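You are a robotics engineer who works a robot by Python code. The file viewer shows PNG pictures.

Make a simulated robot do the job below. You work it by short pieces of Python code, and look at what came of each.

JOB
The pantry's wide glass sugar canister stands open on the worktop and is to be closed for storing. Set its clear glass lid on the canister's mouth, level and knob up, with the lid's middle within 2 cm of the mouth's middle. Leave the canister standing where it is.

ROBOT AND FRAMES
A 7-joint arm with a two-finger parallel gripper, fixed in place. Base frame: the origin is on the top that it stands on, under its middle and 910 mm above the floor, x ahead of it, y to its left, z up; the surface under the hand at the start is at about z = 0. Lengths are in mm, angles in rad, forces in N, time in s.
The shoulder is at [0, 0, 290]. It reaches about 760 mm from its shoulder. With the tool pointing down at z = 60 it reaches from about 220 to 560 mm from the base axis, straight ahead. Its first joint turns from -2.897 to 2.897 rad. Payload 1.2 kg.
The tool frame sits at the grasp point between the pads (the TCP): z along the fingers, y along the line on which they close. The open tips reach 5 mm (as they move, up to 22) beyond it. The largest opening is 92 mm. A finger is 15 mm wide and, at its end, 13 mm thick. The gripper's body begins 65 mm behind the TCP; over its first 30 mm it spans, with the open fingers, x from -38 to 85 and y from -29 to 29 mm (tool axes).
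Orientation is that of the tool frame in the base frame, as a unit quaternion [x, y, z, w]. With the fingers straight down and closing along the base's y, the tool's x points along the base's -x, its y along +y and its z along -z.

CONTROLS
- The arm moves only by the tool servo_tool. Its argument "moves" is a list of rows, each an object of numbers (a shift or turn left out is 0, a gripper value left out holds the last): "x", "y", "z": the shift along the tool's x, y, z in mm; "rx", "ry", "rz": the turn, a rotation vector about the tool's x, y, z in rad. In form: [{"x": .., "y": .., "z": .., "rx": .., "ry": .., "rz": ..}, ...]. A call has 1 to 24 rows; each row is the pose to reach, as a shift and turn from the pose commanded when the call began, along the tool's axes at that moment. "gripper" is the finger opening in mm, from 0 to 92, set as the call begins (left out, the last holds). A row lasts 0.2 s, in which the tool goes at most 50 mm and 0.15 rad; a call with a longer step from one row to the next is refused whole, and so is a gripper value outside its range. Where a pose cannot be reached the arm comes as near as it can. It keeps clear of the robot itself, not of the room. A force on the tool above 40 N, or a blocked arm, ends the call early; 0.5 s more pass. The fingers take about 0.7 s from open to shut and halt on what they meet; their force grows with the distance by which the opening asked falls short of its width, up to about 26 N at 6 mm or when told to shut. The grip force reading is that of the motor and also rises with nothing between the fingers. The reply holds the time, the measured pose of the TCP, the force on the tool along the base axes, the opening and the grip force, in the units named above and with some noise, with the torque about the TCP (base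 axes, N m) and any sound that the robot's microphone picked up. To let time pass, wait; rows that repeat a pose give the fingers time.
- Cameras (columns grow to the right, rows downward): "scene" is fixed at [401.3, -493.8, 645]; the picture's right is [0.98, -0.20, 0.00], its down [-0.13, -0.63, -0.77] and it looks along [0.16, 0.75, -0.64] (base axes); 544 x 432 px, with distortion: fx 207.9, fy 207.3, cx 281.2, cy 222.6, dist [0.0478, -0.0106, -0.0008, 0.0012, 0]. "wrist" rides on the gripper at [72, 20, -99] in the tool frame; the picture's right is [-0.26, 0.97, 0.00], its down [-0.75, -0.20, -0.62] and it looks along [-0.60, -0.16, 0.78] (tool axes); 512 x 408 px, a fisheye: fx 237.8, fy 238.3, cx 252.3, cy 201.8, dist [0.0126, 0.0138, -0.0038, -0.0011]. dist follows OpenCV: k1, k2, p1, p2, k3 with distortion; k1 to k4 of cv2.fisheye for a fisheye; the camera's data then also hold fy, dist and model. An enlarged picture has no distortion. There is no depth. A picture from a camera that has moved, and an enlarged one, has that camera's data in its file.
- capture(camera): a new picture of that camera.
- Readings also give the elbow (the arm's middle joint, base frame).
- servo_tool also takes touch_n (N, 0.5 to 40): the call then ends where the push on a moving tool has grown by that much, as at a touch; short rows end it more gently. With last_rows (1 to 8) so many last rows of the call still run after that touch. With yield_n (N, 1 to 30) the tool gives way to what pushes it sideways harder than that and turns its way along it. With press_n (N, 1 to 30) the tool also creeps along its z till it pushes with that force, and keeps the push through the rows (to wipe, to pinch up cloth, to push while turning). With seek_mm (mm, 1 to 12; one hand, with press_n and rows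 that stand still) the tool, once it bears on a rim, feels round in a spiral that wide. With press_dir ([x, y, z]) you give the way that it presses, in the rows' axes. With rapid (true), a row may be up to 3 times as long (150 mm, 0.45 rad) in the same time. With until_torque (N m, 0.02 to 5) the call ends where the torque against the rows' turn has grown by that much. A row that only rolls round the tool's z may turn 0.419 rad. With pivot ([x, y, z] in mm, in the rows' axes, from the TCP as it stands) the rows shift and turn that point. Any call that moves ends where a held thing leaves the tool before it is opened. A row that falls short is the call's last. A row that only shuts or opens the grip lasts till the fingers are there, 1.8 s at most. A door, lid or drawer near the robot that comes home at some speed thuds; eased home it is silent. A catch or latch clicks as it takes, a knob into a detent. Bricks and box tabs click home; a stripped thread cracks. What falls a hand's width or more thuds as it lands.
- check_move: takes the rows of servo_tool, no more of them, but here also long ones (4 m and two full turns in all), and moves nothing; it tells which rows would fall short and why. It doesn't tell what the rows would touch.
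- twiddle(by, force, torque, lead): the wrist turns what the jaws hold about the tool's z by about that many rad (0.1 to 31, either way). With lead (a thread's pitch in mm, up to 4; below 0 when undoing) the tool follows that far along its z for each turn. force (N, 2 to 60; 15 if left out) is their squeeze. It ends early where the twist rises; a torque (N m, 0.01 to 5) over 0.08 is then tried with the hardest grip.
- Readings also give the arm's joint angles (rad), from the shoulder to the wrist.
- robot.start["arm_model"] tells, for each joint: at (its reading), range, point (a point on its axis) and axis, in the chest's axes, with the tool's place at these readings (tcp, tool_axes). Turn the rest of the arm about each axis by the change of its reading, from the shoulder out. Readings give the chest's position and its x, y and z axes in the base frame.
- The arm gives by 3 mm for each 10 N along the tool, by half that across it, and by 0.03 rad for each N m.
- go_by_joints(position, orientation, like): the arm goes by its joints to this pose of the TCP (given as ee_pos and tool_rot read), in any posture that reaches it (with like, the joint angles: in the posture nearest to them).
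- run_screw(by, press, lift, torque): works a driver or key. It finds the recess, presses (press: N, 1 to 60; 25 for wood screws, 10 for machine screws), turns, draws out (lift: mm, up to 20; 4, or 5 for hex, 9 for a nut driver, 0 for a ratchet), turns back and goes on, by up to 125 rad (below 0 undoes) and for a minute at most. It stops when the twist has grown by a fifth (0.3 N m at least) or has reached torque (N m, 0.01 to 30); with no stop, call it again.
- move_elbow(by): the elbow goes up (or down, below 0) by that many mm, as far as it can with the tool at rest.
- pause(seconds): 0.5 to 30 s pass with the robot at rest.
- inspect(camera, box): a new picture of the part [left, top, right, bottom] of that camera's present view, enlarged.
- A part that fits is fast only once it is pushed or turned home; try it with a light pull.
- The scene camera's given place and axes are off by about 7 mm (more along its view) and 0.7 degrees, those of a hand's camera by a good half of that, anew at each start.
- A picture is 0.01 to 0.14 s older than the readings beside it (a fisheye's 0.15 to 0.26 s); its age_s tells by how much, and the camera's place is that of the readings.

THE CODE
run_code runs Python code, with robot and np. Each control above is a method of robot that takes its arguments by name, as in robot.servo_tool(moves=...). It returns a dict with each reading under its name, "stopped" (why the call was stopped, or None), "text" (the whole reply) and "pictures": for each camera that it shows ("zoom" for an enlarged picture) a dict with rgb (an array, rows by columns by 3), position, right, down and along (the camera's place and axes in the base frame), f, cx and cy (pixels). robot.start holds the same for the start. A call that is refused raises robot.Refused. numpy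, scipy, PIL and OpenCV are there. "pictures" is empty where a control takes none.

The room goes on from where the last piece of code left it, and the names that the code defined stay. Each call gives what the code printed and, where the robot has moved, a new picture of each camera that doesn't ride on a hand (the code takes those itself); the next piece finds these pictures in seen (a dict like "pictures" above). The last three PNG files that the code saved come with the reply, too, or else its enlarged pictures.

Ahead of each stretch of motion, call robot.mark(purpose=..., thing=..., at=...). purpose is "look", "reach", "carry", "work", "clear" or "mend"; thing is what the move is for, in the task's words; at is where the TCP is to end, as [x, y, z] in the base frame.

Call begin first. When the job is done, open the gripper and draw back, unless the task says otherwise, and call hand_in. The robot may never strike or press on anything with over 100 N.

Request:
begin()

```text
The code runs in /workdir/runs/start0.
t: 0.0
ee_pos: [306.4, 131.5, 431.9]
tool_rot: [-0.001, 1.0, 0.0, 0.0]
wrist_force: [0.2, 0.4, -0.6]
ft_torque: [-0.01, 0.02, -0.01]
width: 91.9
grip_force: 0.2
joint angles: [-0.382, 0.127, 0.021, 1.354, -0.038, 1.658, 0.442]
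elbow: [60.5, 29.4, 573.5]
chest position: [0.8, 0.2, 289.4]
chest axes: [[1.0, 0.0, 0.0], [0.0, 1.0, 0.0], [0.0, 0.0, 1.0]]
at 0 s; pictures: scene
```

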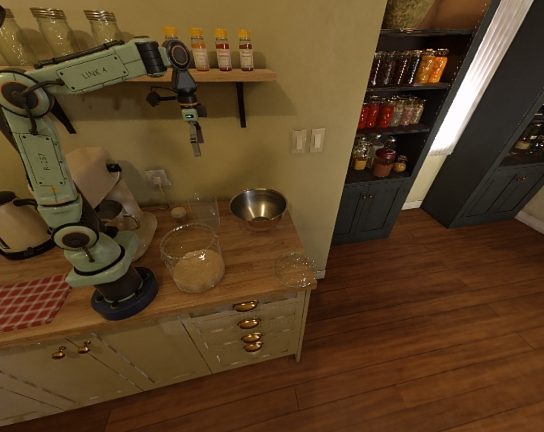

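```python
from PIL import Image
import cv2, json
print(robot.start.keys())
print(robot.start['arm_model'])
def save(p,n):
    Image.fromarray(np.asarray(p['rgb']).astype(np.uint8)).save(n)
z1=robot.inspect(camera='scene',box=[140,180,330,320])['pictures']['zoom']
w0=robot.capture(camera='wrist')['pictures']['wrist']
save(z1,'z1.png'); save(w0,'w0.png')
for p in (z1,w0): print({k:v for k,v in p.items() if k!='rgb'}, p['rgb'].shape)
```

```text
dict_keys(['stopped', 'text', 't', 'ee_pos', 'tool_rot', 'wrist_force', 'ft_torque', 'width', 'grip_force', 'joint angles', 'elbow', 'chest position', 'chest axes', 'pictures', 'arm_model'])
{'at': [-0.3831, 0.12706, 0.02025, 1.35507, -0.03892, 1.65894, 0.44192], 'range': [[-2.86234, 2.86234], [-1.46608, 2.05949], [-2.56563, 2.56563], [0.03491, 2.56563], [-1.46608, 1.46608], [-2.00713, 2.00713], [-3.00197, 3.00197]], 'point': [[0.0, 0.0, -100.0], [0.0, 0.0, 0.0], [10.2, 4.1, 86.3], [61.5, 25.4, 283.9], [257.0, 108.7, 332.9], [305.6, 131.7, 337.7], [305.7, 131.7, 267.7]], 'axis': [[0.0, 0.0, -1.0], [-0.3738, 0.9275, 0.0], [0.1176, 0.0474, 0.9919], [-0.3923, 0.9198, 0.0026], [0.0804, 0.0371, -0.9961], [-0.4278, 0.9039, -0.0009], [0.0009, -0.0006, -1.0]], 'slides': [False, False, False, False, False, False, False], 'tcp': [305.8, 131.6, 141.7], 'tool_axes': [[-1.0, 0.0, -0.0009], [0.0, 1.0, -0.0006], [0.0009, -0.0006, -1.0]]}
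{'position': array([ 401.3, -493.8,  645. ]), 'right': array([ 0.9793, -0.2023,  0.    ]), 'down': array([-0.1294, -0.6262, -0.7688]), 'along': array([ 0.1556,  0.7529, -0.6395]), 'f': 603.4, 'cx': 402.8, 'cy': 138.9, 'age_s': 0.034} (435, 544, 3)
{'position': array([233.6, 150.6, 530.2]), 'right': array([2.617e-01, 9.652e-01, 3.000e-04]), 'down': array([ 0.7534, -0.2044,  0.6249]), 'along': array([ 0.6032, -0.1634, -0.7807]), 'f': 237.8, 'cx': 252.3, 'cy': 201.8, 'fy': 238.3, 'dist': array([ 0.0126,  0.0138, -0.0038, -0.0011]), 'model': 'fisheye', 'age_s': 0.255} (408, 512, 3)
at 0 s; pictures: z1.png, w0.png
```

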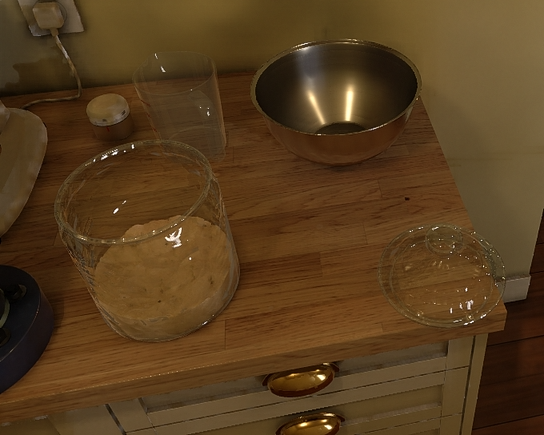

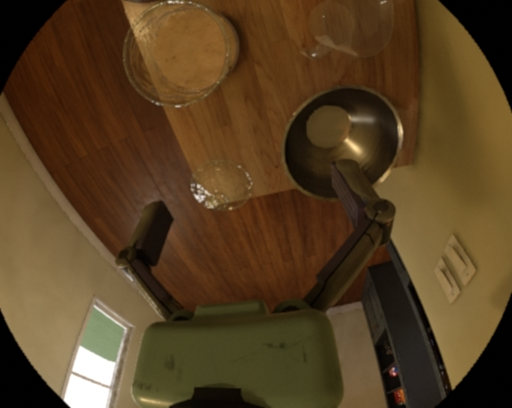

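```python
def zoom(cam,box,name,scale=2):
    p=robot.inspect(camera=cam,box=box)['pictures']['zoom']
    im=Image.fromarray(np.asarray(p['rgb']).astype(np.uint8))
    a=np.asarray(im).astype(float)/255
    im=Image.fromarray((a**0.75*255).astype(np.uint8))
    im.resize((im.width*scale,im.height*scale),Image.BICUBIC).save(name)
    print(name,{k:v for k,v in p.items() if k!='rgb'}, p['rgb'].shape)
    return p
sl=zoom('scene',[262,243,330,297],'sl.png')
sc=zoom('scene',[142,215,246,298],'sc.png')
wl=zoom('wrist',[178,150,266,220],'wl.png')
```

```text
sl.png {'position': array([ 401.3, -493.8,  645. ]), 'right': array([ 0.9793, -0.2023,  0.    ]), 'down': array([-0.1294, -0.6262, -0.7688]), 'along': array([ 0.1556,  0.7529, -0.6395]), 'f': 1667.8, 'cx': 153.9, 'cy': -162.0, 'age_s': 0.034} (435, 544, 3)
sc.png {'position': array([ 401.3, -493.8,  645. ]), 'right': array([ 0.9793, -0.2023,  0.    ]), 'down': array([-0.1294, -0.6262, -0.7688]), 'along': array([ 0.1556,  0.7529, -0.6395]), 'f': 1092.7, 'cx': 723.6, 'cy': 39.9, 'age_s': 0.034} (435, 544, 3)
wl.png {'position': array([233.6, 150.6, 530.2]), 'right': array([2.617e-01, 9.652e-01, 3.000e-04]), 'down': array([ 0.7534, -0.2044,  0.6249]), 'along': array([ 0.6032, -0.1634, -0.7807]), 'f': 1326.4, 'cx': 434.3, 'cy': 354.6, 'age_s': 0.255} (512, 512, 3)
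at 0 s; pictures: sl.png, sc.png, wl.png
```

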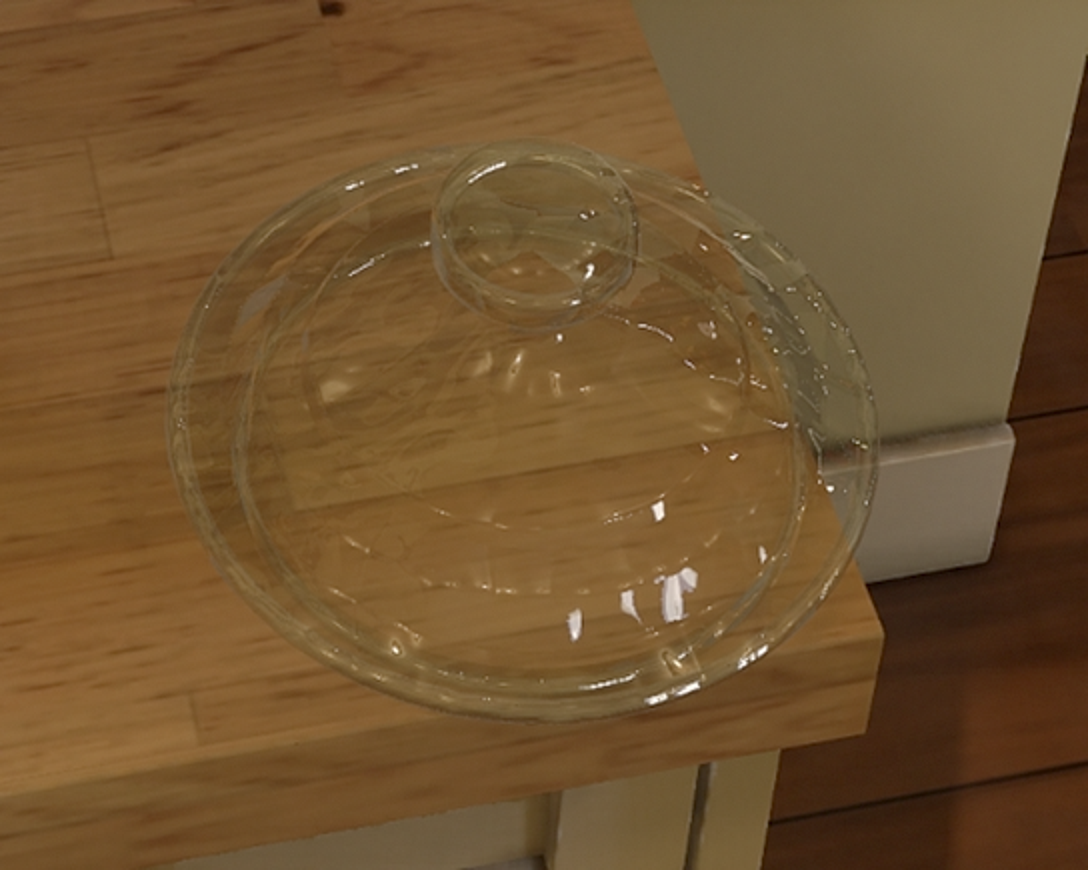

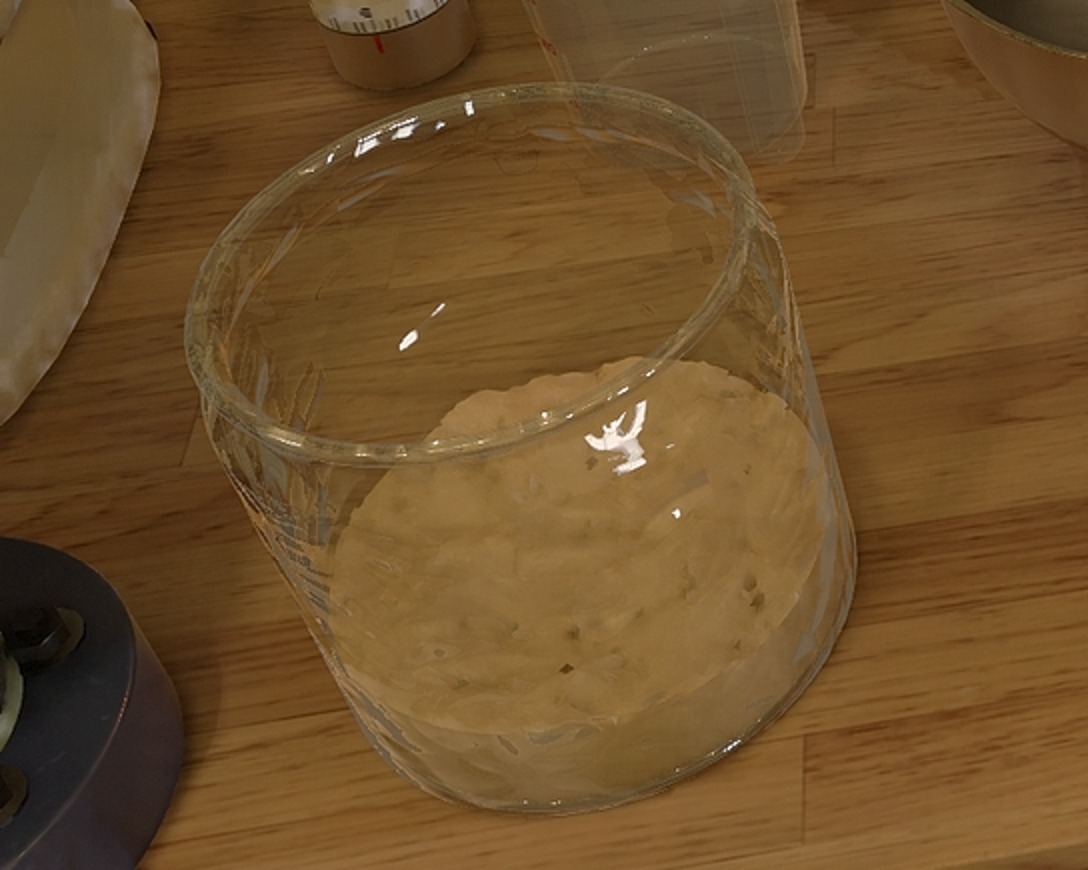

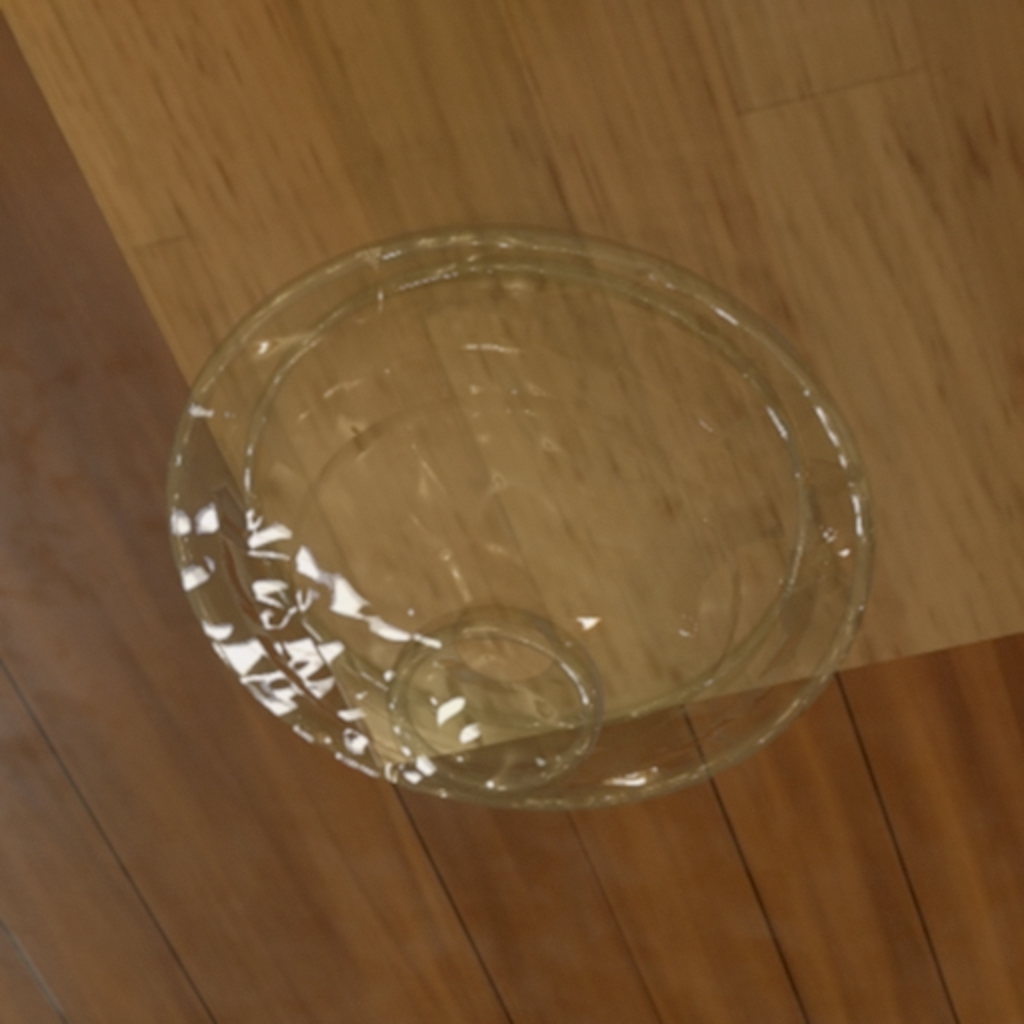

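```python
wc=zoom('wrist',[105,0,255,120],'wc.png')
```

```text
wc.png {'position': array([233.6, 150.6, 530.2]), 'right': array([2.617e-01, 9.652e-01, 3.000e-04]), 'down': array([ 0.7534, -0.2044,  0.6249]), 'along': array([ 0.6032, -0.1634, -0.7807]), 'f': 517.9, 'cx': 504.1, 'cy': 692.9, 'age_s': 0.255} (512, 512, 3)
at 0 s; pictures: wc.png
```

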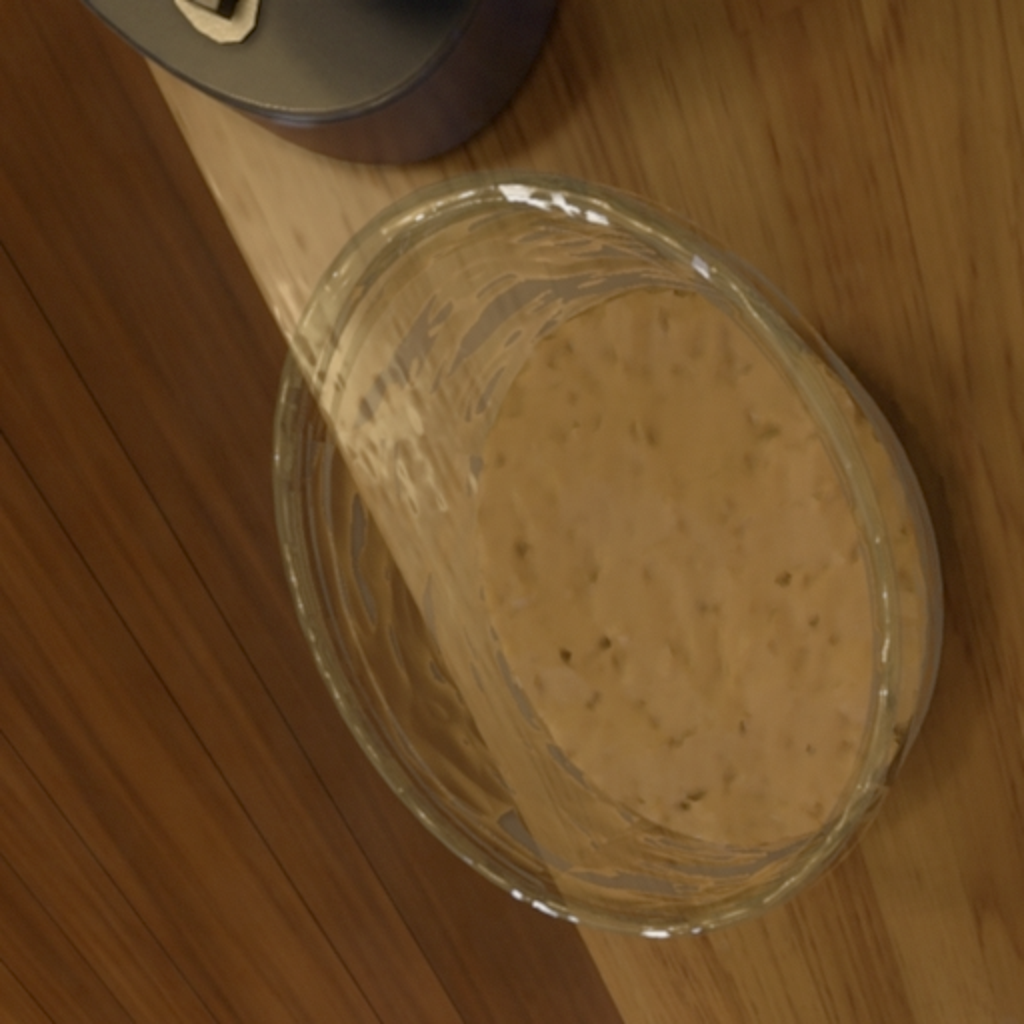

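```python
from scipy.optimize import least_squares
def ray(p,uv,s=2):
    uv=(np.atleast_2d(np.array(uv,float))+0.5)/s-0.5
    d=np.outer((uv[:,0]-p['cx'])/p['f'],p['right'])+np.outer((uv[:,1]-p['cy'])/p['f'],p['down'])+p['along']
    return d/np.linalg.norm(d,axis=1)[:,None]
def onz(p,uv,z,s=2):
    d=ray(p,uv,s); t=(z-p['position'][2])/d[:,2]
    return p['position']+d*t[:,None]
def proj(p,X,s=2):
    X=np.atleast_2d(X)-p['position']
    z=X@p['along']
    return (np.c_[X@p['right']/z*p['f']+p['cx'],X@p['down']/z*p['f']+p['cy']]+0.5)*s-0.5
def circ(P):
    A=np.c_[2*P[:,:2],np.ones(len(P))]; b=(P[:,:2]**2).sum(1)
    s=np.linalg.lstsq(A,b,rcond=None)[0]; r=np.sqrt(s[2]+s[0]**2+s[1]**2)
    return s[0],s[1],r,np.std(np.linalg.norm(P[:,:2]-s[:2],axis=1))
def tri(obs):
    A=np.zeros((3,3));b=np.zeros(3)
    for p,uv in obs:
        d=ray(p,uv)[0];M=np.eye(3)-np.outer(d,d);A+=M;b+=M@p['position']
    X=np.linalg.solve(A,b)
    return X,[np.linalg.norm(np.cross(X-p['position'],ray(p,uv)[0])) for p,uv in obs]
np.set_printoptions(precision=2,suppress=True)
L_s=[(166,420),(180,340),(220,265),(300,195),(400,155),(700,185),(800,262),(860,355),(880,450),(858,550),(790,642),(690,700),(560,723),(430,707),(300,648),(210,555),(175,480)]
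L_w=[(167,500),(190,390),(260,305),(360,247),(490,225),(600,237),(720,290),(810,375),(862,470),(875,545),(840,672),(770,745),(680,790),(560,810),(440,797),(330,758),(240,685),(185,595)]
C_s=[(185,340),(200,270),(260,195),(350,135),(450,97),(550,83),(650,94),(720,135),(757,200),(745,275),(690,345),(620,398),(520,442),(400,465),(300,456),(225,420),(195,380)]
C_w=[(274,470),(290,350),(340,255),(420,193),(520,172),(620,193),(720,255),(810,355),(870,470),(900,600),(897,730),(860,835),(780,905),(670,938),(570,922),(470,868),(390,785),(320,670),(285,565)]
for n,a,pa,b,pb,zs in (('lid',L_s,sl,L_w,wl,[0,10,20,30]),('can',C_s,sc,C_w,wc,[130,145,160,175,190])):
    for z in zs: print(n,z,np.array(circ(onz(pa,a,z))),np.array(circ(onz(pb,b,z))))
print('knob',tri([(sl,(535,235)),(wl,(496,700))]))
print('corner',tri([(sl,(884,634)),(wl,(381,768))]))
print('seam',tri([(sl,(197,743)),(wl,(133,249))]),tri([(sl,(193,696)),(wl,(188,236))]),tri([(sl,(109,258)),(wl,(741,114))]),tri([(sl,(90,139)),(wl,(922,69))]))
```

```text
lid 0 [552.98 -13.    85.3    0.53] [571.1  -28.49  86.34   0.62]
lid 10 [550.63 -20.45  83.97   0.52] [564.73 -25.11  84.71   0.61]
lid 20 [548.28 -27.91  82.65   0.51] [558.37 -21.73  83.08   0.6 ]
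lid 30 [545.92 -35.36  81.33   0.5 ] [552.   -18.35  81.45   0.58]
can 130 [189.37  88.    90.96   0.51] [216.55  24.31  93.54   0.53]
can 145 [195.55  71.05  88.31   0.49] [217.19  29.05  90.03   0.51]
can 160 [201.72  54.11  85.66   0.48] [217.83  33.78  86.53   0.49]
can 175 [207.89  37.16  83.01   0.46] [218.47  38.51  83.02   0.47]
can 190 [214.06  20.21  80.36   0.45] [219.11  43.25  79.52   0.45]
knob (array([553.69, -22.35,  77.98]), [np.float64(4.658676893286177), np.float64(4.658676893286388)])
corner (array([621.43, -88.03,   1.58]), [np.float64(5.1986043290056125), np.float64(5.198604329005704)])
seam (array([465.42, -85.22,   2.38]), [np.float64(5.249279171296082), np.float64(5.249279171296072)]) (array([466.55, -72.6 ,   0.86]), [np.float64(5.017538420074723), np.float64(5.017538420074702)]) (array([468.84,  54.98,   2.09]), [np.float64(6.103204089154064), np.float64(6.103204089153913)]) (array([469.73,  95.34,   1.84]), [np.float64(5.490665685512374), np.float64(5.490665685512299)])
at 0 s; pictures: none, as the robot has not moved
```

```python
from scipy.spatial.transform import Rotation as Rot
cur_p=np.array(robot.start['ee_pos'],float); cur_R=Rot.from_quat(robot.start['tool_rot'])
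R0=Rot.from_quat([0,1,0,0])
def Ryaw(a): return Rot.from_rotvec([0,0,a])*R0
def row(p,R,p0=None,Rr=None):
    p0=cur_p if p0 is None else p0; Rr=cur_R if Rr is None else Rr
    d=Rr.inv().apply(np.array(p,float)-p0); r=(Rr.inv()*R).as_rotvec()
    return dict(x=float(d[0]),y=float(d[1]),z=float(d[2]),rx=float(r[0]),ry=float(r[1]),rz=float(r[2]))
for yaw in (0,):
    rows=[row(p,Ryaw(yaw)) for p in ([540,-20,200],[556,-23,150],[558,-23,70],[556,-23,130],[480,-10,280],[214,38,290],[214,38,228],[214,38,340],[280,38,400])]
    print(robot.check_move(moves=rows)['text'])
sr=zoom('scene',[0,20,230,330],'sr.png')
wf=zoom('wrist',[100,130,410,330],'wf.png')
sg=zoom('scene',[140,70,240,170],'sg.png')
```

```text
every row is in reach
sr.png {'position': array([ 401.3, -493.8,  645. ]), 'right': array([ 0.98, -0.2 ,  0.  ]), 'down': array([-0.13, -0.63, -0.77]), 'along': array([ 0.16,  0.75, -0.64]), 'f': 299.4, 'cx': 388.3, 'cy': 281.9, 'age_s': 0.034} (435, 544, 3)
wf.png {'position': array([233.6, 150.6, 530.2]), 'right': array([0.26, 0.97, 0.  ]), 'down': array([ 0.75, -0.2 ,  0.62]), 'along': array([ 0.6 , -0.16, -0.78]), 'f': 301.4, 'cx': 249.7, 'cy': 204.4, 'age_s': 0.255} (512, 512, 3)
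sg.png {'position': array([ 401.3, -493.8,  645. ]), 'right': array([ 0.98, -0.2 ,  0.  ]), 'down': array([-0.13, -0.63, -0.77]), 'along': array([ 0.16,  0.75, -0.64]), 'f': 926.0, 'cx': 670.2, 'cy': 665.1, 'age_s': 0.034} (435, 544, 3)
at 0 s; pictures: scene, sr.png, wf.png, sg.png
```

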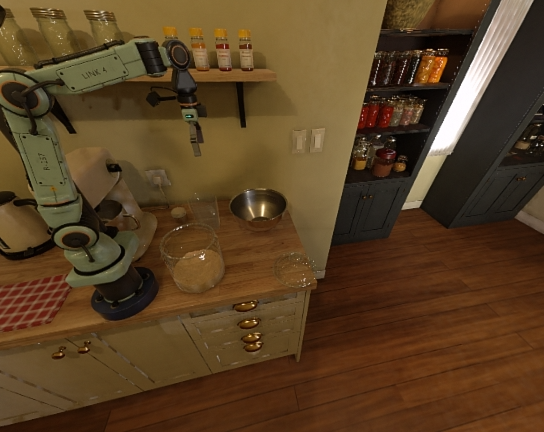

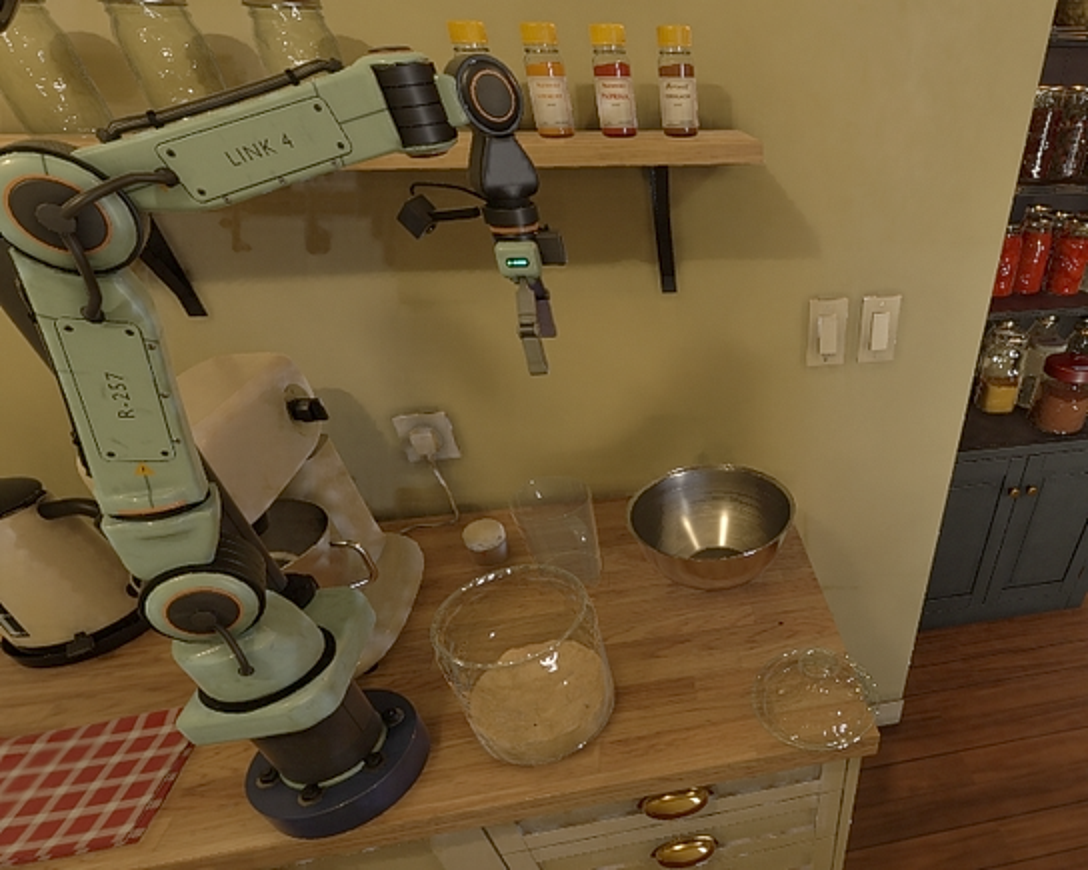

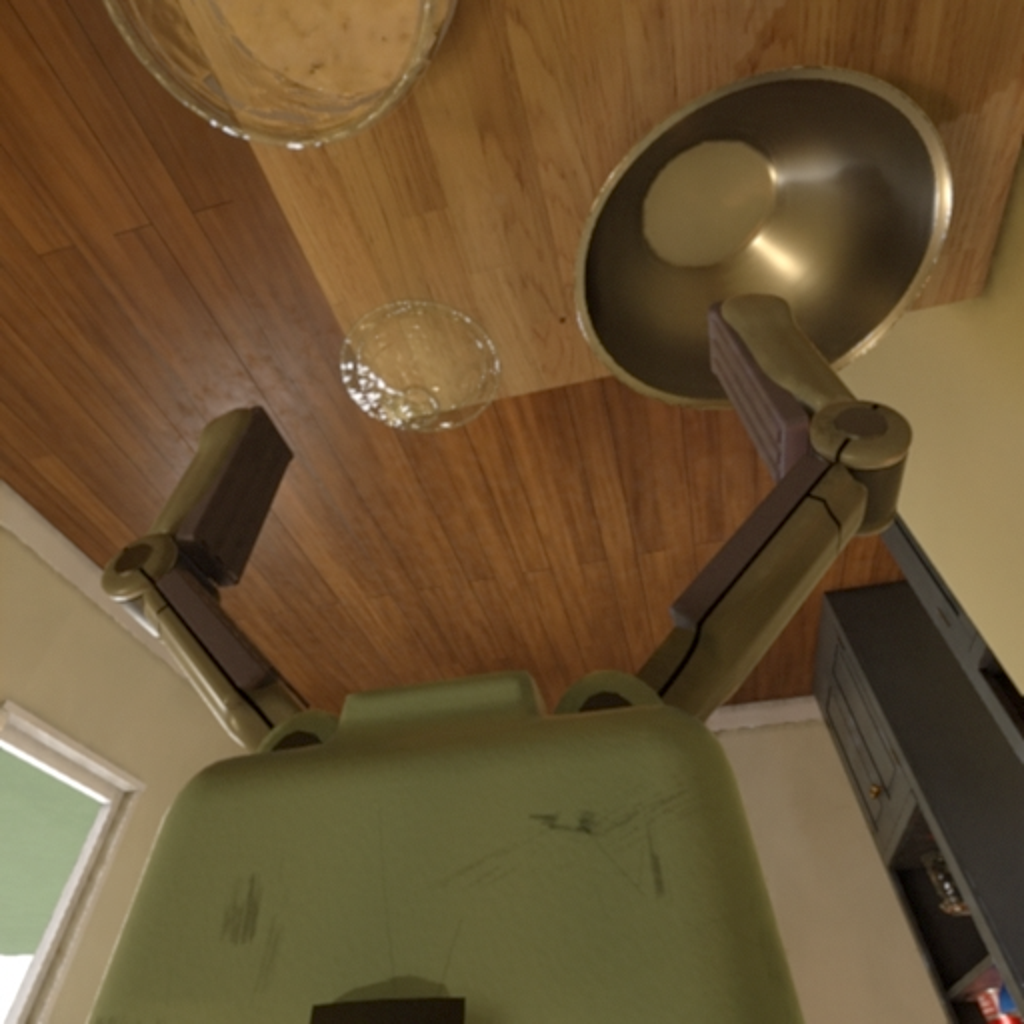

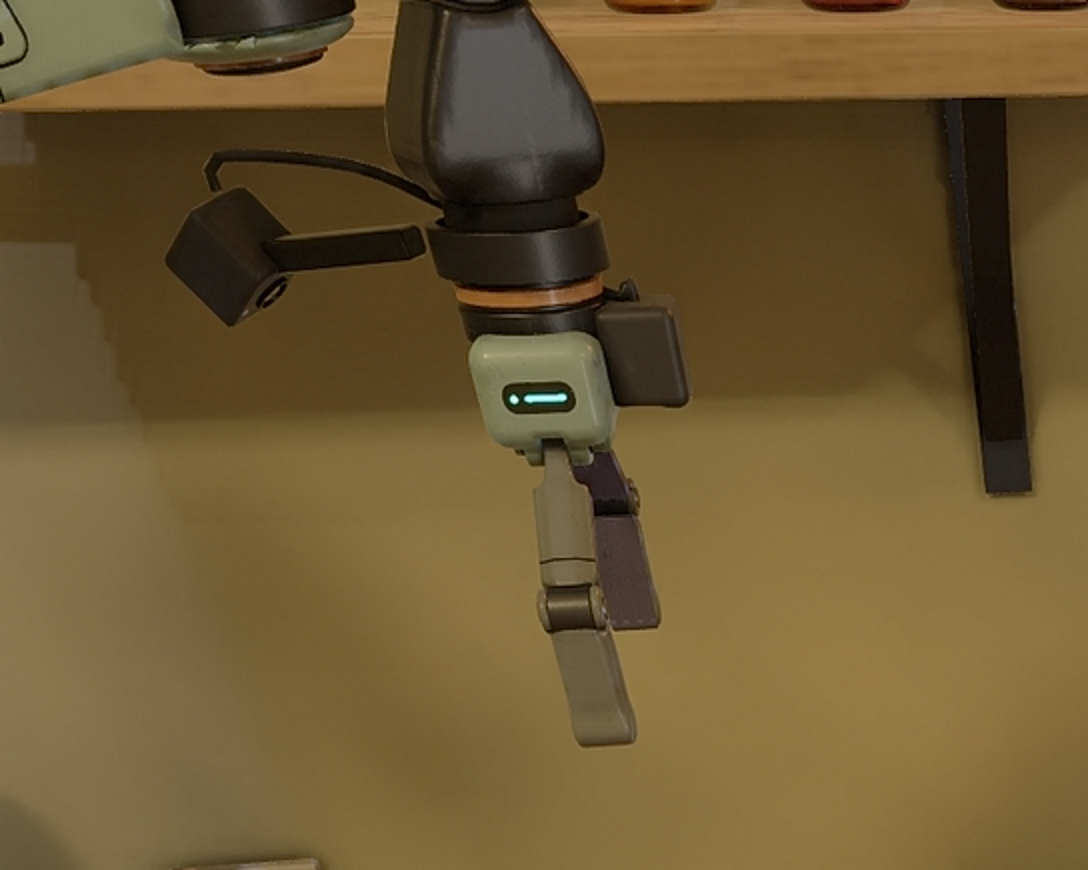

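```python
def bez(P,n,ease=True):
    P=np.array(P,float); T=np.linspace(0,1,400)
    from scipy.special import comb
    k=len(P)-1
    C=sum(np.outer(comb(k,i)*T**i*(1-T)**(k-i),P[i]) for i in range(k+1))
    s=np.r_[0,np.cumsum(np.linalg.norm(np.diff(C,axis=0),axis=1))]
    u=np.arange(1,n+1)/n
    if ease: u=3*u**2-2*u**3
    return np.c_[[np.interp(u*s[-1],s,C[:,j]) for j in range(3)]].T,u
def go(ctrl,n,R=None,ease=True,**kw):
    global cur_p,cur_R,last
    R=cur_R if R is None else R
    pts,u=bez([cur_p]+list(ctrl),n,ease)
    dr=(cur_R.inv()*R).as_rotvec()
    rows=[row(p,cur_R*Rot.from_rotvec(dr*a)) for p,a in zip(pts,u)]
    c=robot.check_move(moves=rows)['text']
    if 'every row is in reach' not in c:
        print('NOT MOVED',c); return None
    last=robot.servo_tool(moves=rows,**kw)
    print(last['text'])
    if last['stopped']:
        cur_p=np.array(last['ee_pos'],float); cur_R=Rot.from_quat(last['tool_rot'])
    else:
        cur_p=pts[-1]; cur_R=R
    return last
# extra start views for calibration
wt0=zoom('wrist',[160,60,320,200],'wt0.png')
st0=zoom('scene',[225,222,325,302],'st0.png')
robot.mark(purpose='reach',thing="the clear glass lid's knob",at=[554,-23,140])
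go([[500,10,300],[554,-23,230],[554,-23,140]],15,R=R0,gripper=80)
w1=robot.capture(camera='wrist')['pictures']['wrist']; save(w1,'w1.png')
```

```text
wt0.png {'position': array([233.6, 150.6, 530.2]), 'right': array([0.26, 0.97, 0.  ]), 'down': array([ 0.75, -0.2 ,  0.62]), 'along': array([ 0.6 , -0.16, -0.78]), 'f': 644.0, 'cx': 298.4, 'cy': 487.3, 'age_s': 0.255} (512, 512, 3)
st0.png {'position': array([ 401.3, -493.8,  645. ]), 'right': array([ 0.98, -0.2 ,  0.  ]), 'down': array([-0.13, -0.63, -0.77]), 'along': array([ 0.16,  0.75, -0.64]), 'f': 1133.5, 'cx': 305.7, 'cy': 3.4, 'age_s': 0.034} (435, 544, 3)
t: 3.6
ee_pos: [553.1, -24.8, 139.6]
tool_rot: [-0.001, 1.0, 0.0, -0.001]
wrist_force: [-0.6, -0.5, 0.4]
ft_torque: [0.0, 0.0, 0.0]
width: 79.9
grip_force: 0.0
joint angles: [0.051, 1.237, -0.03, 0.52, -0.148, 1.382, 0.086]
elbow: [280.9, -15.2, 358.0]
joints allow a turn about the tool's z of: [3.491, -3.491]
chest position: [0.8, 0.2, 289.4]
chest axes: [[1.0, 0.0, 0.0], [0.0, 1.0, 0.0], [0.0, 0.0, 1.0]]
at 4 s; pictures: scene, wt0.png, st0.png, w1.png
```

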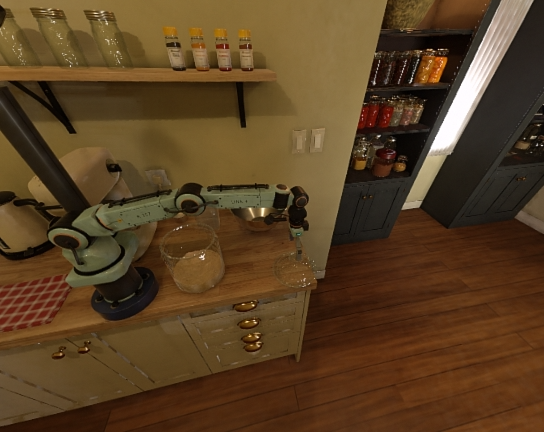

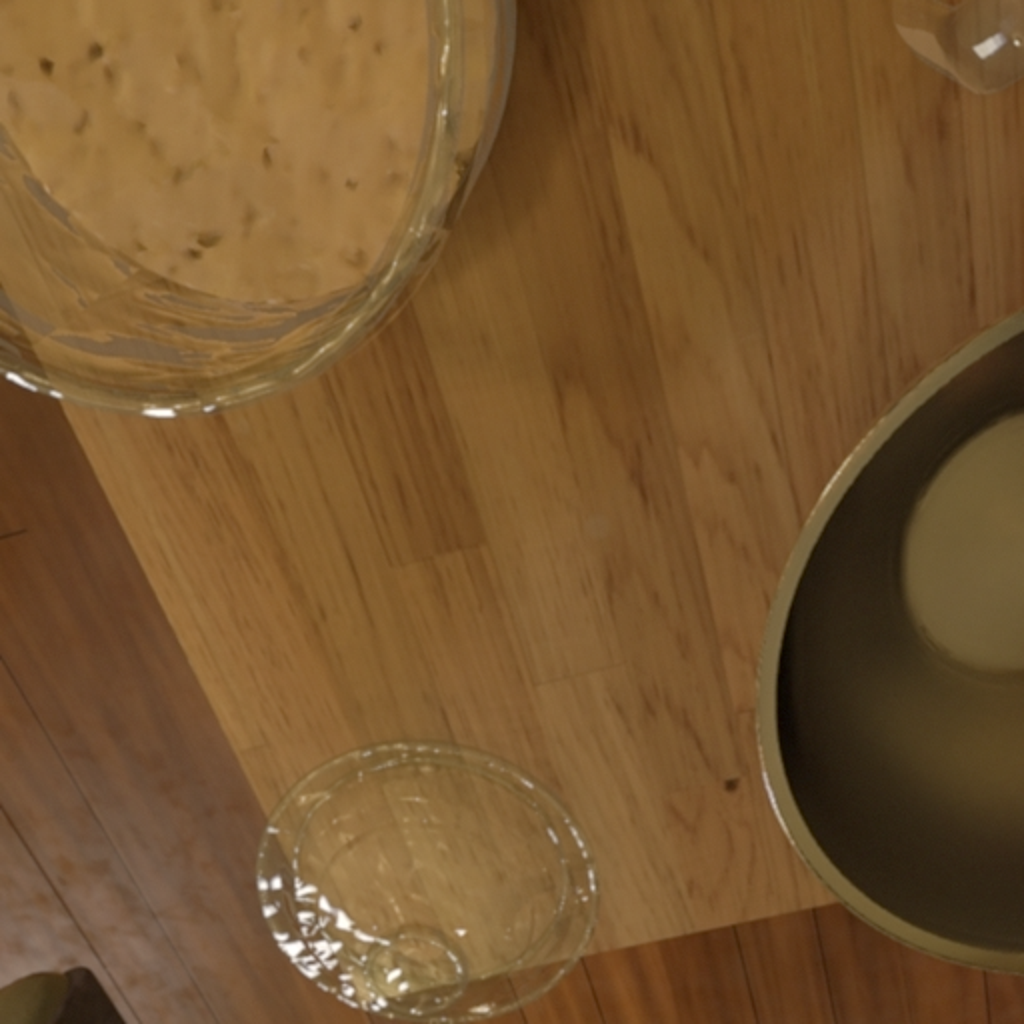

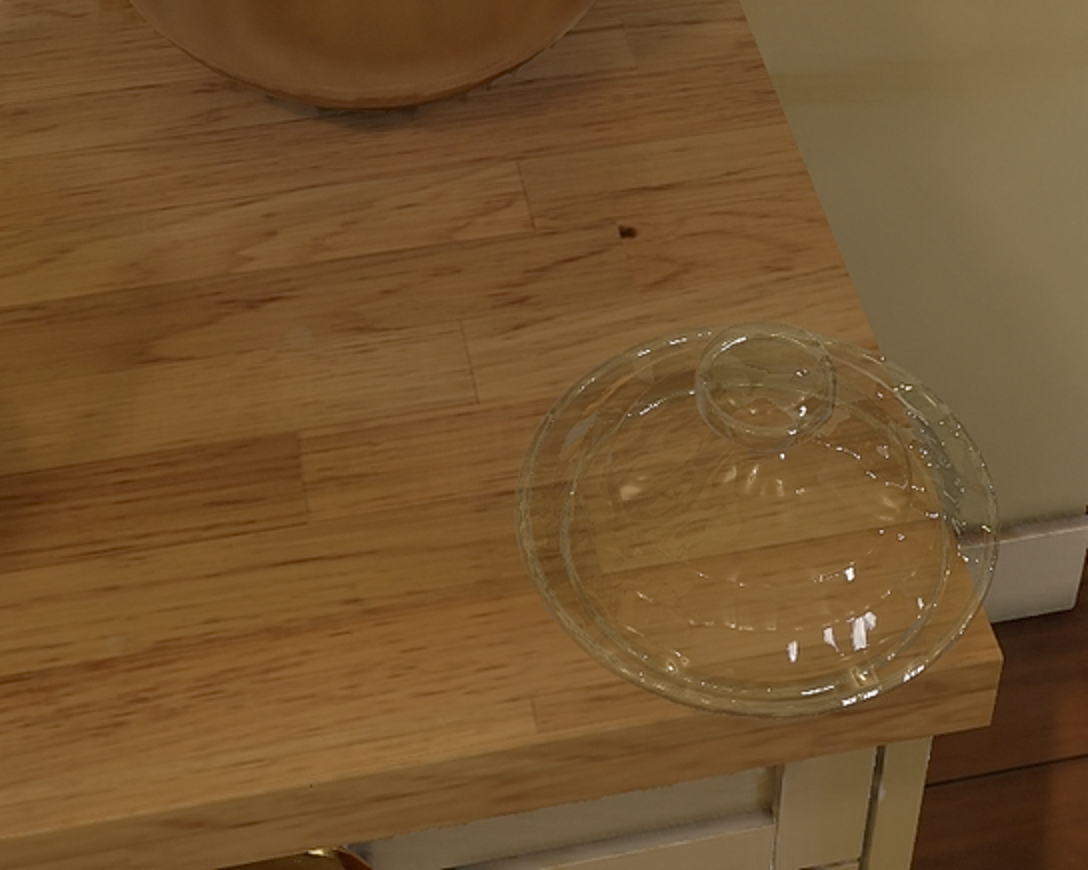

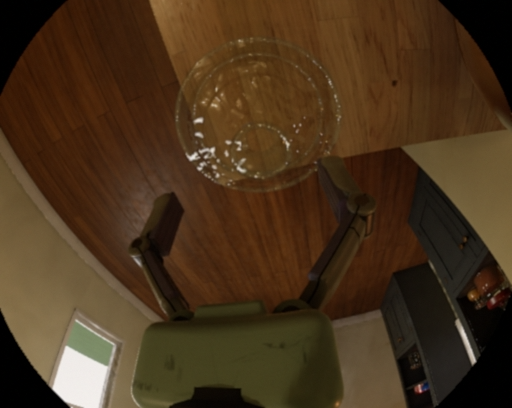

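```python
wl1=zoom('wrist',[165,25,355,200],'wl1.png')
wt1=zoom('wrist',[140,0,420,200],'wt1.png')
sl1=zoom('scene',[255,215,340,295],'sl1.png')
```

```text
wl1.png {'position': array([481.1,  -5.4, 238.5]), 'right': array([ 0.26,  0.97, -0.  ]), 'down': array([ 0.75, -0.2 ,  0.63]), 'along': array([ 0.6 , -0.16, -0.78]), 'f': 492.0, 'cx': 232.2, 'cy': 497.9, 'age_s': 0.243} (512, 512, 3)
wt1.png {'position': array([481.1,  -5.4, 238.5]), 'right': array([ 0.26,  0.97, -0.  ]), 'down': array([ 0.75, -0.2 ,  0.63]), 'along': array([ 0.6 , -0.16, -0.78]), 'f': 274.4, 'cx': 187.3, 'cy': 451.8, 'age_s': 0.243} (512, 512, 3)
sl1.png {'position': array([ 401.3, -493.8,  645. ]), 'right': array([ 0.98, -0.2 ,  0.  ]), 'down': array([-0.13, -0.63, -0.77]), 'along': array([ 0.16,  0.75, -0.64]), 'f': 1132.9, 'cx': 183.7, 'cy': 41.4, 'age_s': 0.022} (435, 544, 3)
at 4 s; pictures: wl1.png, wt1.png, sl1.png
```

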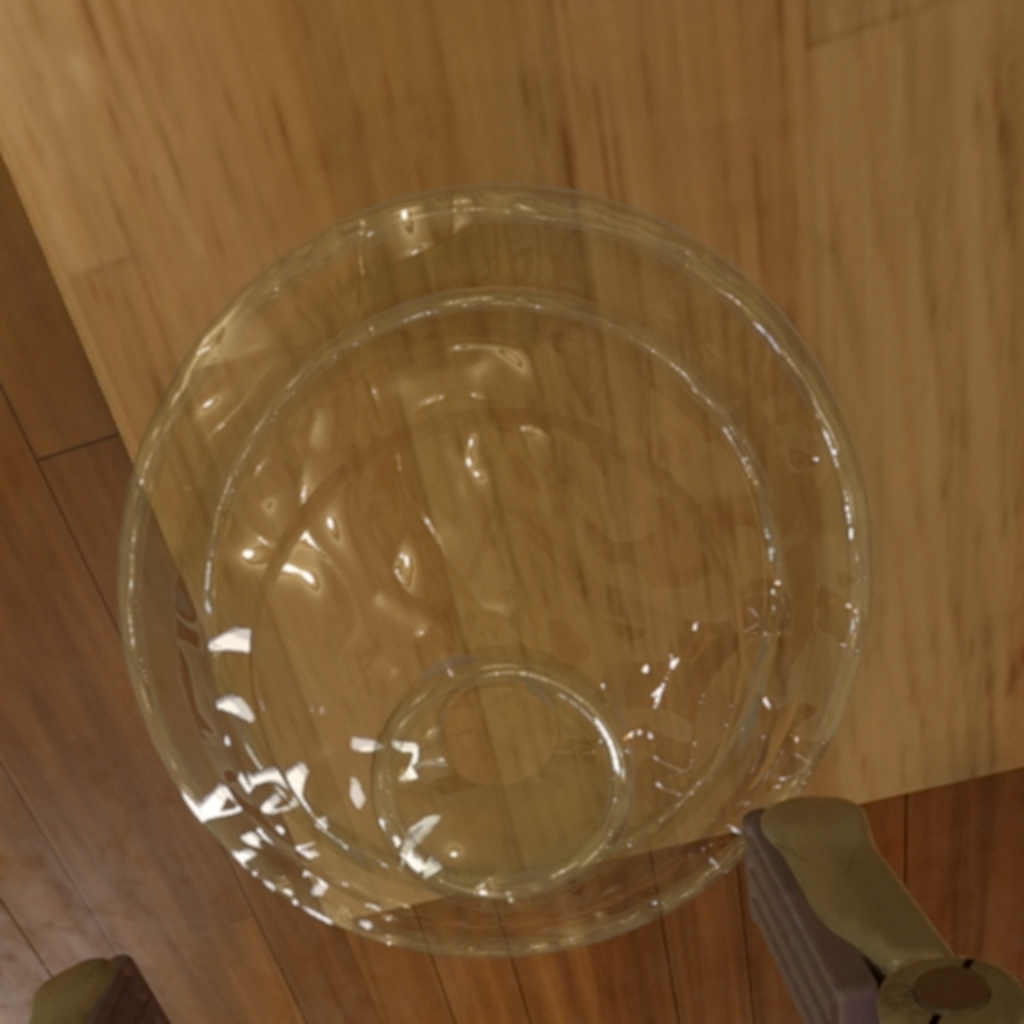

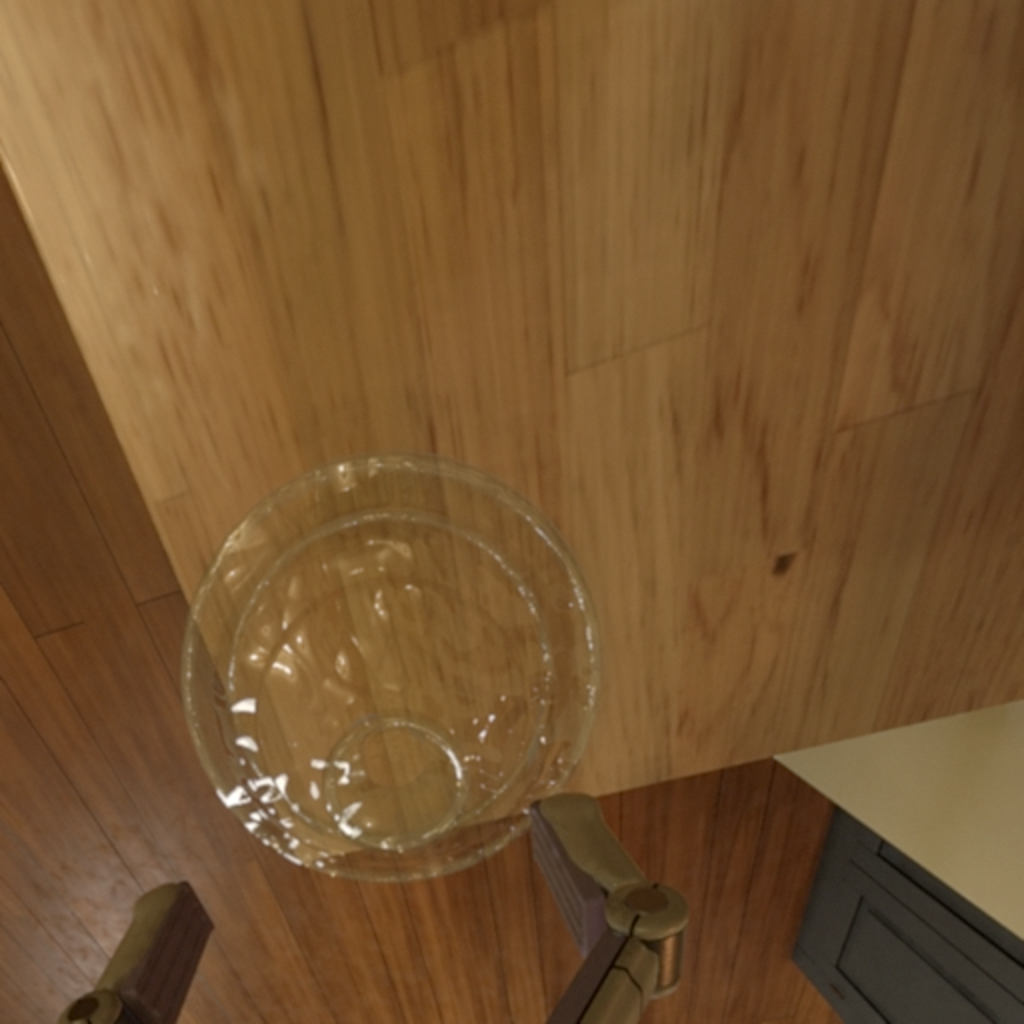

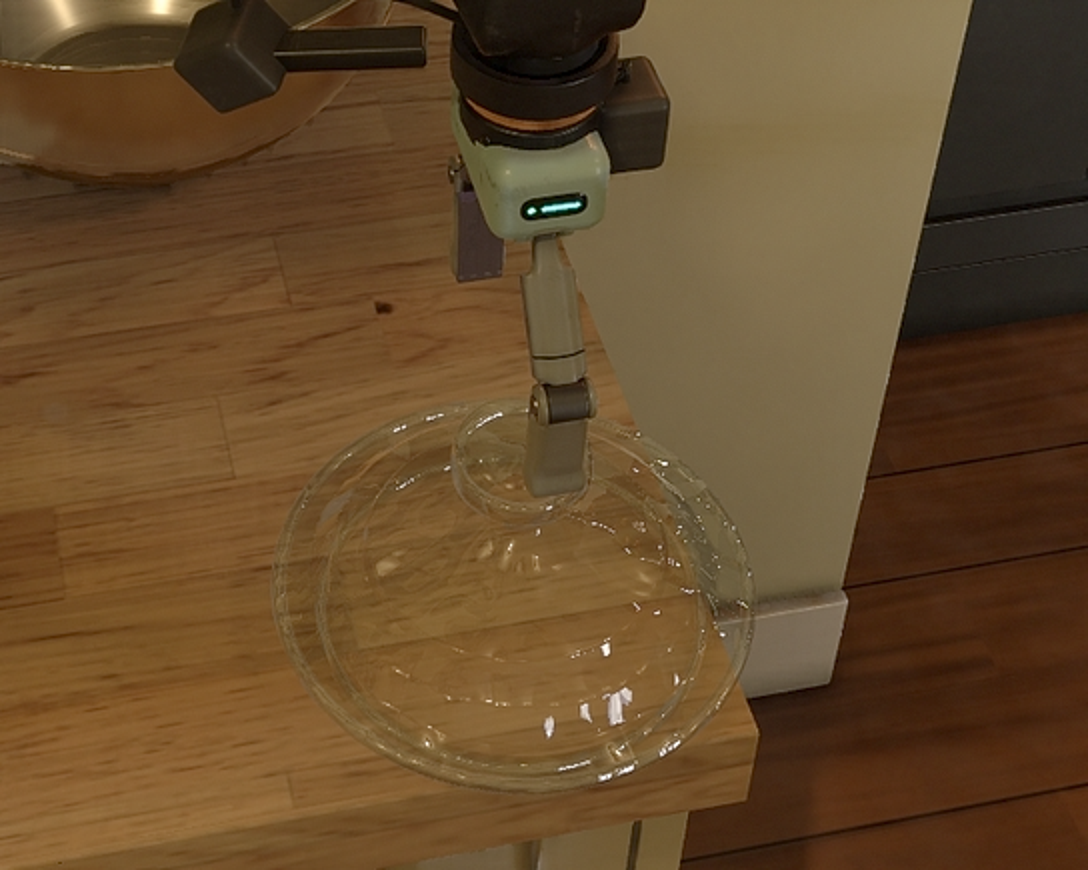

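```python
L_w1=[(118,590),(135,462),(190,355),(270,265),(380,205),(500,183),(620,203),(730,265),(810,355),(860,465),(873,570),(858,680),(815,775),(700,895),(600,942),(500,957),(390,943),(280,895),(190,810),(135,700)]
K_w1=[(371,780),(385,720),(430,670),(500,648),(570,662),(615,712),(634,780),(618,845),(570,888),(500,905),(435,888),(390,843)]
K_s=[(431,235),(445,185),(485,150),(540,138),(595,153),(628,190),(639,240),(625,288),(590,317),(540,331),(485,320),(445,283)]
K_w=[(385,700),(400,650),(440,618),(495,605),(555,622),(590,660),(604,710),(585,755),(545,785),(490,794),(410,758)]
pts={'knot':[(st0,(627,232)),(wt0,(731,785)),(wt1,(783,564))],
 's1':[(sl,(109,258)),(wl,(741,114)),(wt1,(567,376))],
 's2':[(sl,(90,139)),(wl,(922,69)),(wt1,(708,326))],
 's3':[(sl,(193,696)),(wl,(188,236)),(wl1,(131,259))],
 's4':[(st0,(309,524)),(wt0,(391,568)),(wt1,(386,77))],
 's5':[(st0,(300,432)),(wt0,(485,544))],
 'cor':[(sl,(884,634)),(wl,(381,768)),(wl1,(338,921))]}
free={'d1':[(sc,(567,668)),(wc,(566,656))],'d2':[(sc,(573,634)),(wc,(604,643))]}
poses={0:(np.array(robot.start['ee_pos']),Rot.from_quat(robot.start['tool_rot'])),1:(np.array(last['ee_pos']),Rot.from_quat(last['tool_rot']))}
def isscene(p): return abs(p['position'][1]+493.8)<1
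def corr(p,x):
    q=dict(p); o=x[:6] if isscene(p) else x[6:12]
    R=Rot.from_rotvec(o[3:]); q['position']=p['position']+o[:3]
    for k in('right','down','along'): q[k]=R.apply(p[k])
    return q
def cres(p,uv,c,sig):
    P=onz(p,uv,c[2]); return (np.linalg.norm(P[:,:2]-c[:2],axis=1)-c[3])/sig
def dres(p,uv,X,sig): return np.cross(X-p['position'],ray(p,uv)[0])/sig
def res(x):
    r=[x[:3]/5,x[3:6]/0.009,x[6:9]/2.5,x[9:12]/0.005,[x[12]/1.5]]
    lid,knob,can=x[13:17],x[17:21],x[21:25]
    for p,uv in((sl,L_s),(wl,L_w),(wl1,L_w1)): r.append(cres(corr(p,x),uv,lid,1.5))
    for p,uv in((sl,K_s),(wl,K_w),(wl1,K_w1)): r.append(cres(corr(p,x),uv,knob,3))
    for p,uv in((sc,C_s),(wc,C_w)): r.append(cres(corr(p,x),uv,can,1.5))
    t0,t1=x[25],x[26]; r.append([(t0-5)/1.5,(t1-10)/5])
    T=lambda i,v: poses[i][0]+poses[i][1].apply(v)
    for p,uv,i,v in((wf,(259,407),0,(7.5,-46,t0)),(wf,(293,456),0,(-7.5,-46,t0)),(wf,(712,306),0,(7.5,46,t0)),(wf,(711,365),0,(-7.5,46,t0)),
                    (wt1,(186,881),1,(7.5,-40,t1)),(wt1,(214,927),1,(-7.5,-40,t1)),(wt1,(531,804),1,(7.5,40,t1)),(wt1,(533,858),1,(-7.5,40,t1)),
                    (sg,(659,627),0,(-7.5,46,t0)),(sl1,(458,281),1,(7.5,40,t1)),(sl1,(503,276),1,(-7.5,40,t1))):
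        r.append(dres(corr(p,x),uv,T(i,v),0.8))
    k=27
    for n,ob in pts.items():
        X=np.r_[x[k:k+2],x[12]];k+=2
        for p,uv in ob: r.append(dres(corr(p,x),uv,X,0.8))
    for n,ob in free.items():
        X=x[k:k+3];k+=3
        for p,uv in ob: r.append(dres(corr(p,x),uv,X,1))
    return np.concatenate(r)
x0=np.r_[np.zeros(13),554,-23,20,83,554,-23,77,22,213,38,175,83,5,10,np.concatenate([tri(o)[0][:2] for o in pts.values()]),np.concatenate([tri(o)[0] for o in free.values()])]
S=least_squares(res,x0,x_scale='jac'); X=S.x; sd=np.sqrt(np.diag(np.linalg.inv(S.jac.T@S.jac)))
print(S.cost,len(S.fun)); print('scene',X[:3],np.degrees(X[3:6]),'wrist',X[6:9],np.degrees(X[9:12]),'z',X[12])
print('lid',X[13:17],sd[13:17],'\nknob',X[17:21],sd[17:21],'\ncan',X[21:25],sd[21:25],X[25:27],X[27:])
for z in (18,22): print(circ(onz(wl1,L_w1,z)))
for z in (74,78): print(circ(onz(wl1,K_w1,z)))
```

```text
20.743462450821312 246
scene [ 4.51  8.28 -1.18] [ 0.06 -0.56 -0.24] wrist [ 1.72  3.06 -1.84] [ 0.18 -0.    0.33] z -0.5734674437364651
lid [562.34 -15.85  15.72  83.36] [0.58 0.56 1.24 0.29] 
knob [562.08 -15.45  77.05  24.96] [1.06 0.84 1.69 0.52] 
can [220.73  43.43 175.49  82.36] [0.6  0.87 1.27 0.33] [3.91 7.14] [549.76 137.17 477.33  62.23 477.79 103.02 474.35 -65.55 410.58  19.8
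 411.4   60.87 630.33 -79.97 220.69 -15.07  46.52 220.65   0.12  44.2 ]
(np.float64(560.5723508903856), np.float64(-20.1761313787174), np.float64(83.19258960553339), np.float64(0.33990940366763267))
(np.float64(559.1306755907865), np.float64(-19.90808364395525), np.float64(81.68342698230371), np.float64(0.3337432466850012))
(np.float64(563.3465154684429), np.float64(-20.360429433362697), np.float64(24.95000960809216), np.float64(0.672432348099489))
(np.float64(561.3466001986933), np.float64(-19.996649994254767), np.float64(24.343322444363373), np.float64(0.6560814095438786))
at 4 s; pictures: none, as the robot has not moved
```

```python
robot.mark(purpose='reach',thing="the clear glass lid's knob",at=[562.3,-15.7,77])
r=go([[562.5,-15.3,120],[562.5,-15.3,105],[562.5,-15.3,77]],7)
if r:
    wl2=zoom('wrist',[150,90,370,270],'wl2.png')
    sl2=zoom('scene',[262,235,335,295],'sl2.png')
```

```text
t: 5.6
ee_pos: [561.9, -16.9, 77.6]
tool_rot: [-0.001, 1.0, 0.0, 0.0]
wrist_force: [-0.3, -0.1, -0.8]
ft_torque: [0.01, 0.01, 0.0]
width: 79.9
grip_force: 0.0
joint angles: [0.035, 1.452, -0.019, 0.311, -0.096, 1.379, 0.058]
elbow: [291.2, -10.9, 293.7]
joints allow a turn about the tool's z of: [3.142, -3.142]
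chest position: [0.8, 0.2, 289.4]
chest axes: [[1.0, 0.0, 0.0], [0.0, 1.0, 0.0], [0.0, 0.0, 1.0]]
wl2.png {'position': array([489.7,   3. , 174.4]), 'right': array([ 0.26,  0.96, -0.  ]), 'down': array([ 0.75, -0.2 ,  0.63]), 'along': array([ 0.6 , -0.17, -0.78]), 'f': 475.1, 'cx': 235.0, 'cy': 311.0, 'age_s': 0.262} (512, 512, 3)
sl2.png {'position': array([ 401.3, -493.8,  645. ]), 'right': array([ 0.98, -0.2 ,  0.  ]), 'down': array([-0.13, -0.63, -0.77]), 'along': array([ 0.16,  0.75, -0.64]), 'f': 1511.0, 'cx': 147.1, 'cy': -90.0, 'age_s': 0.041} (435, 544, 3)
at 6 s; pictures: scene, wl2.png, sl2.png
```

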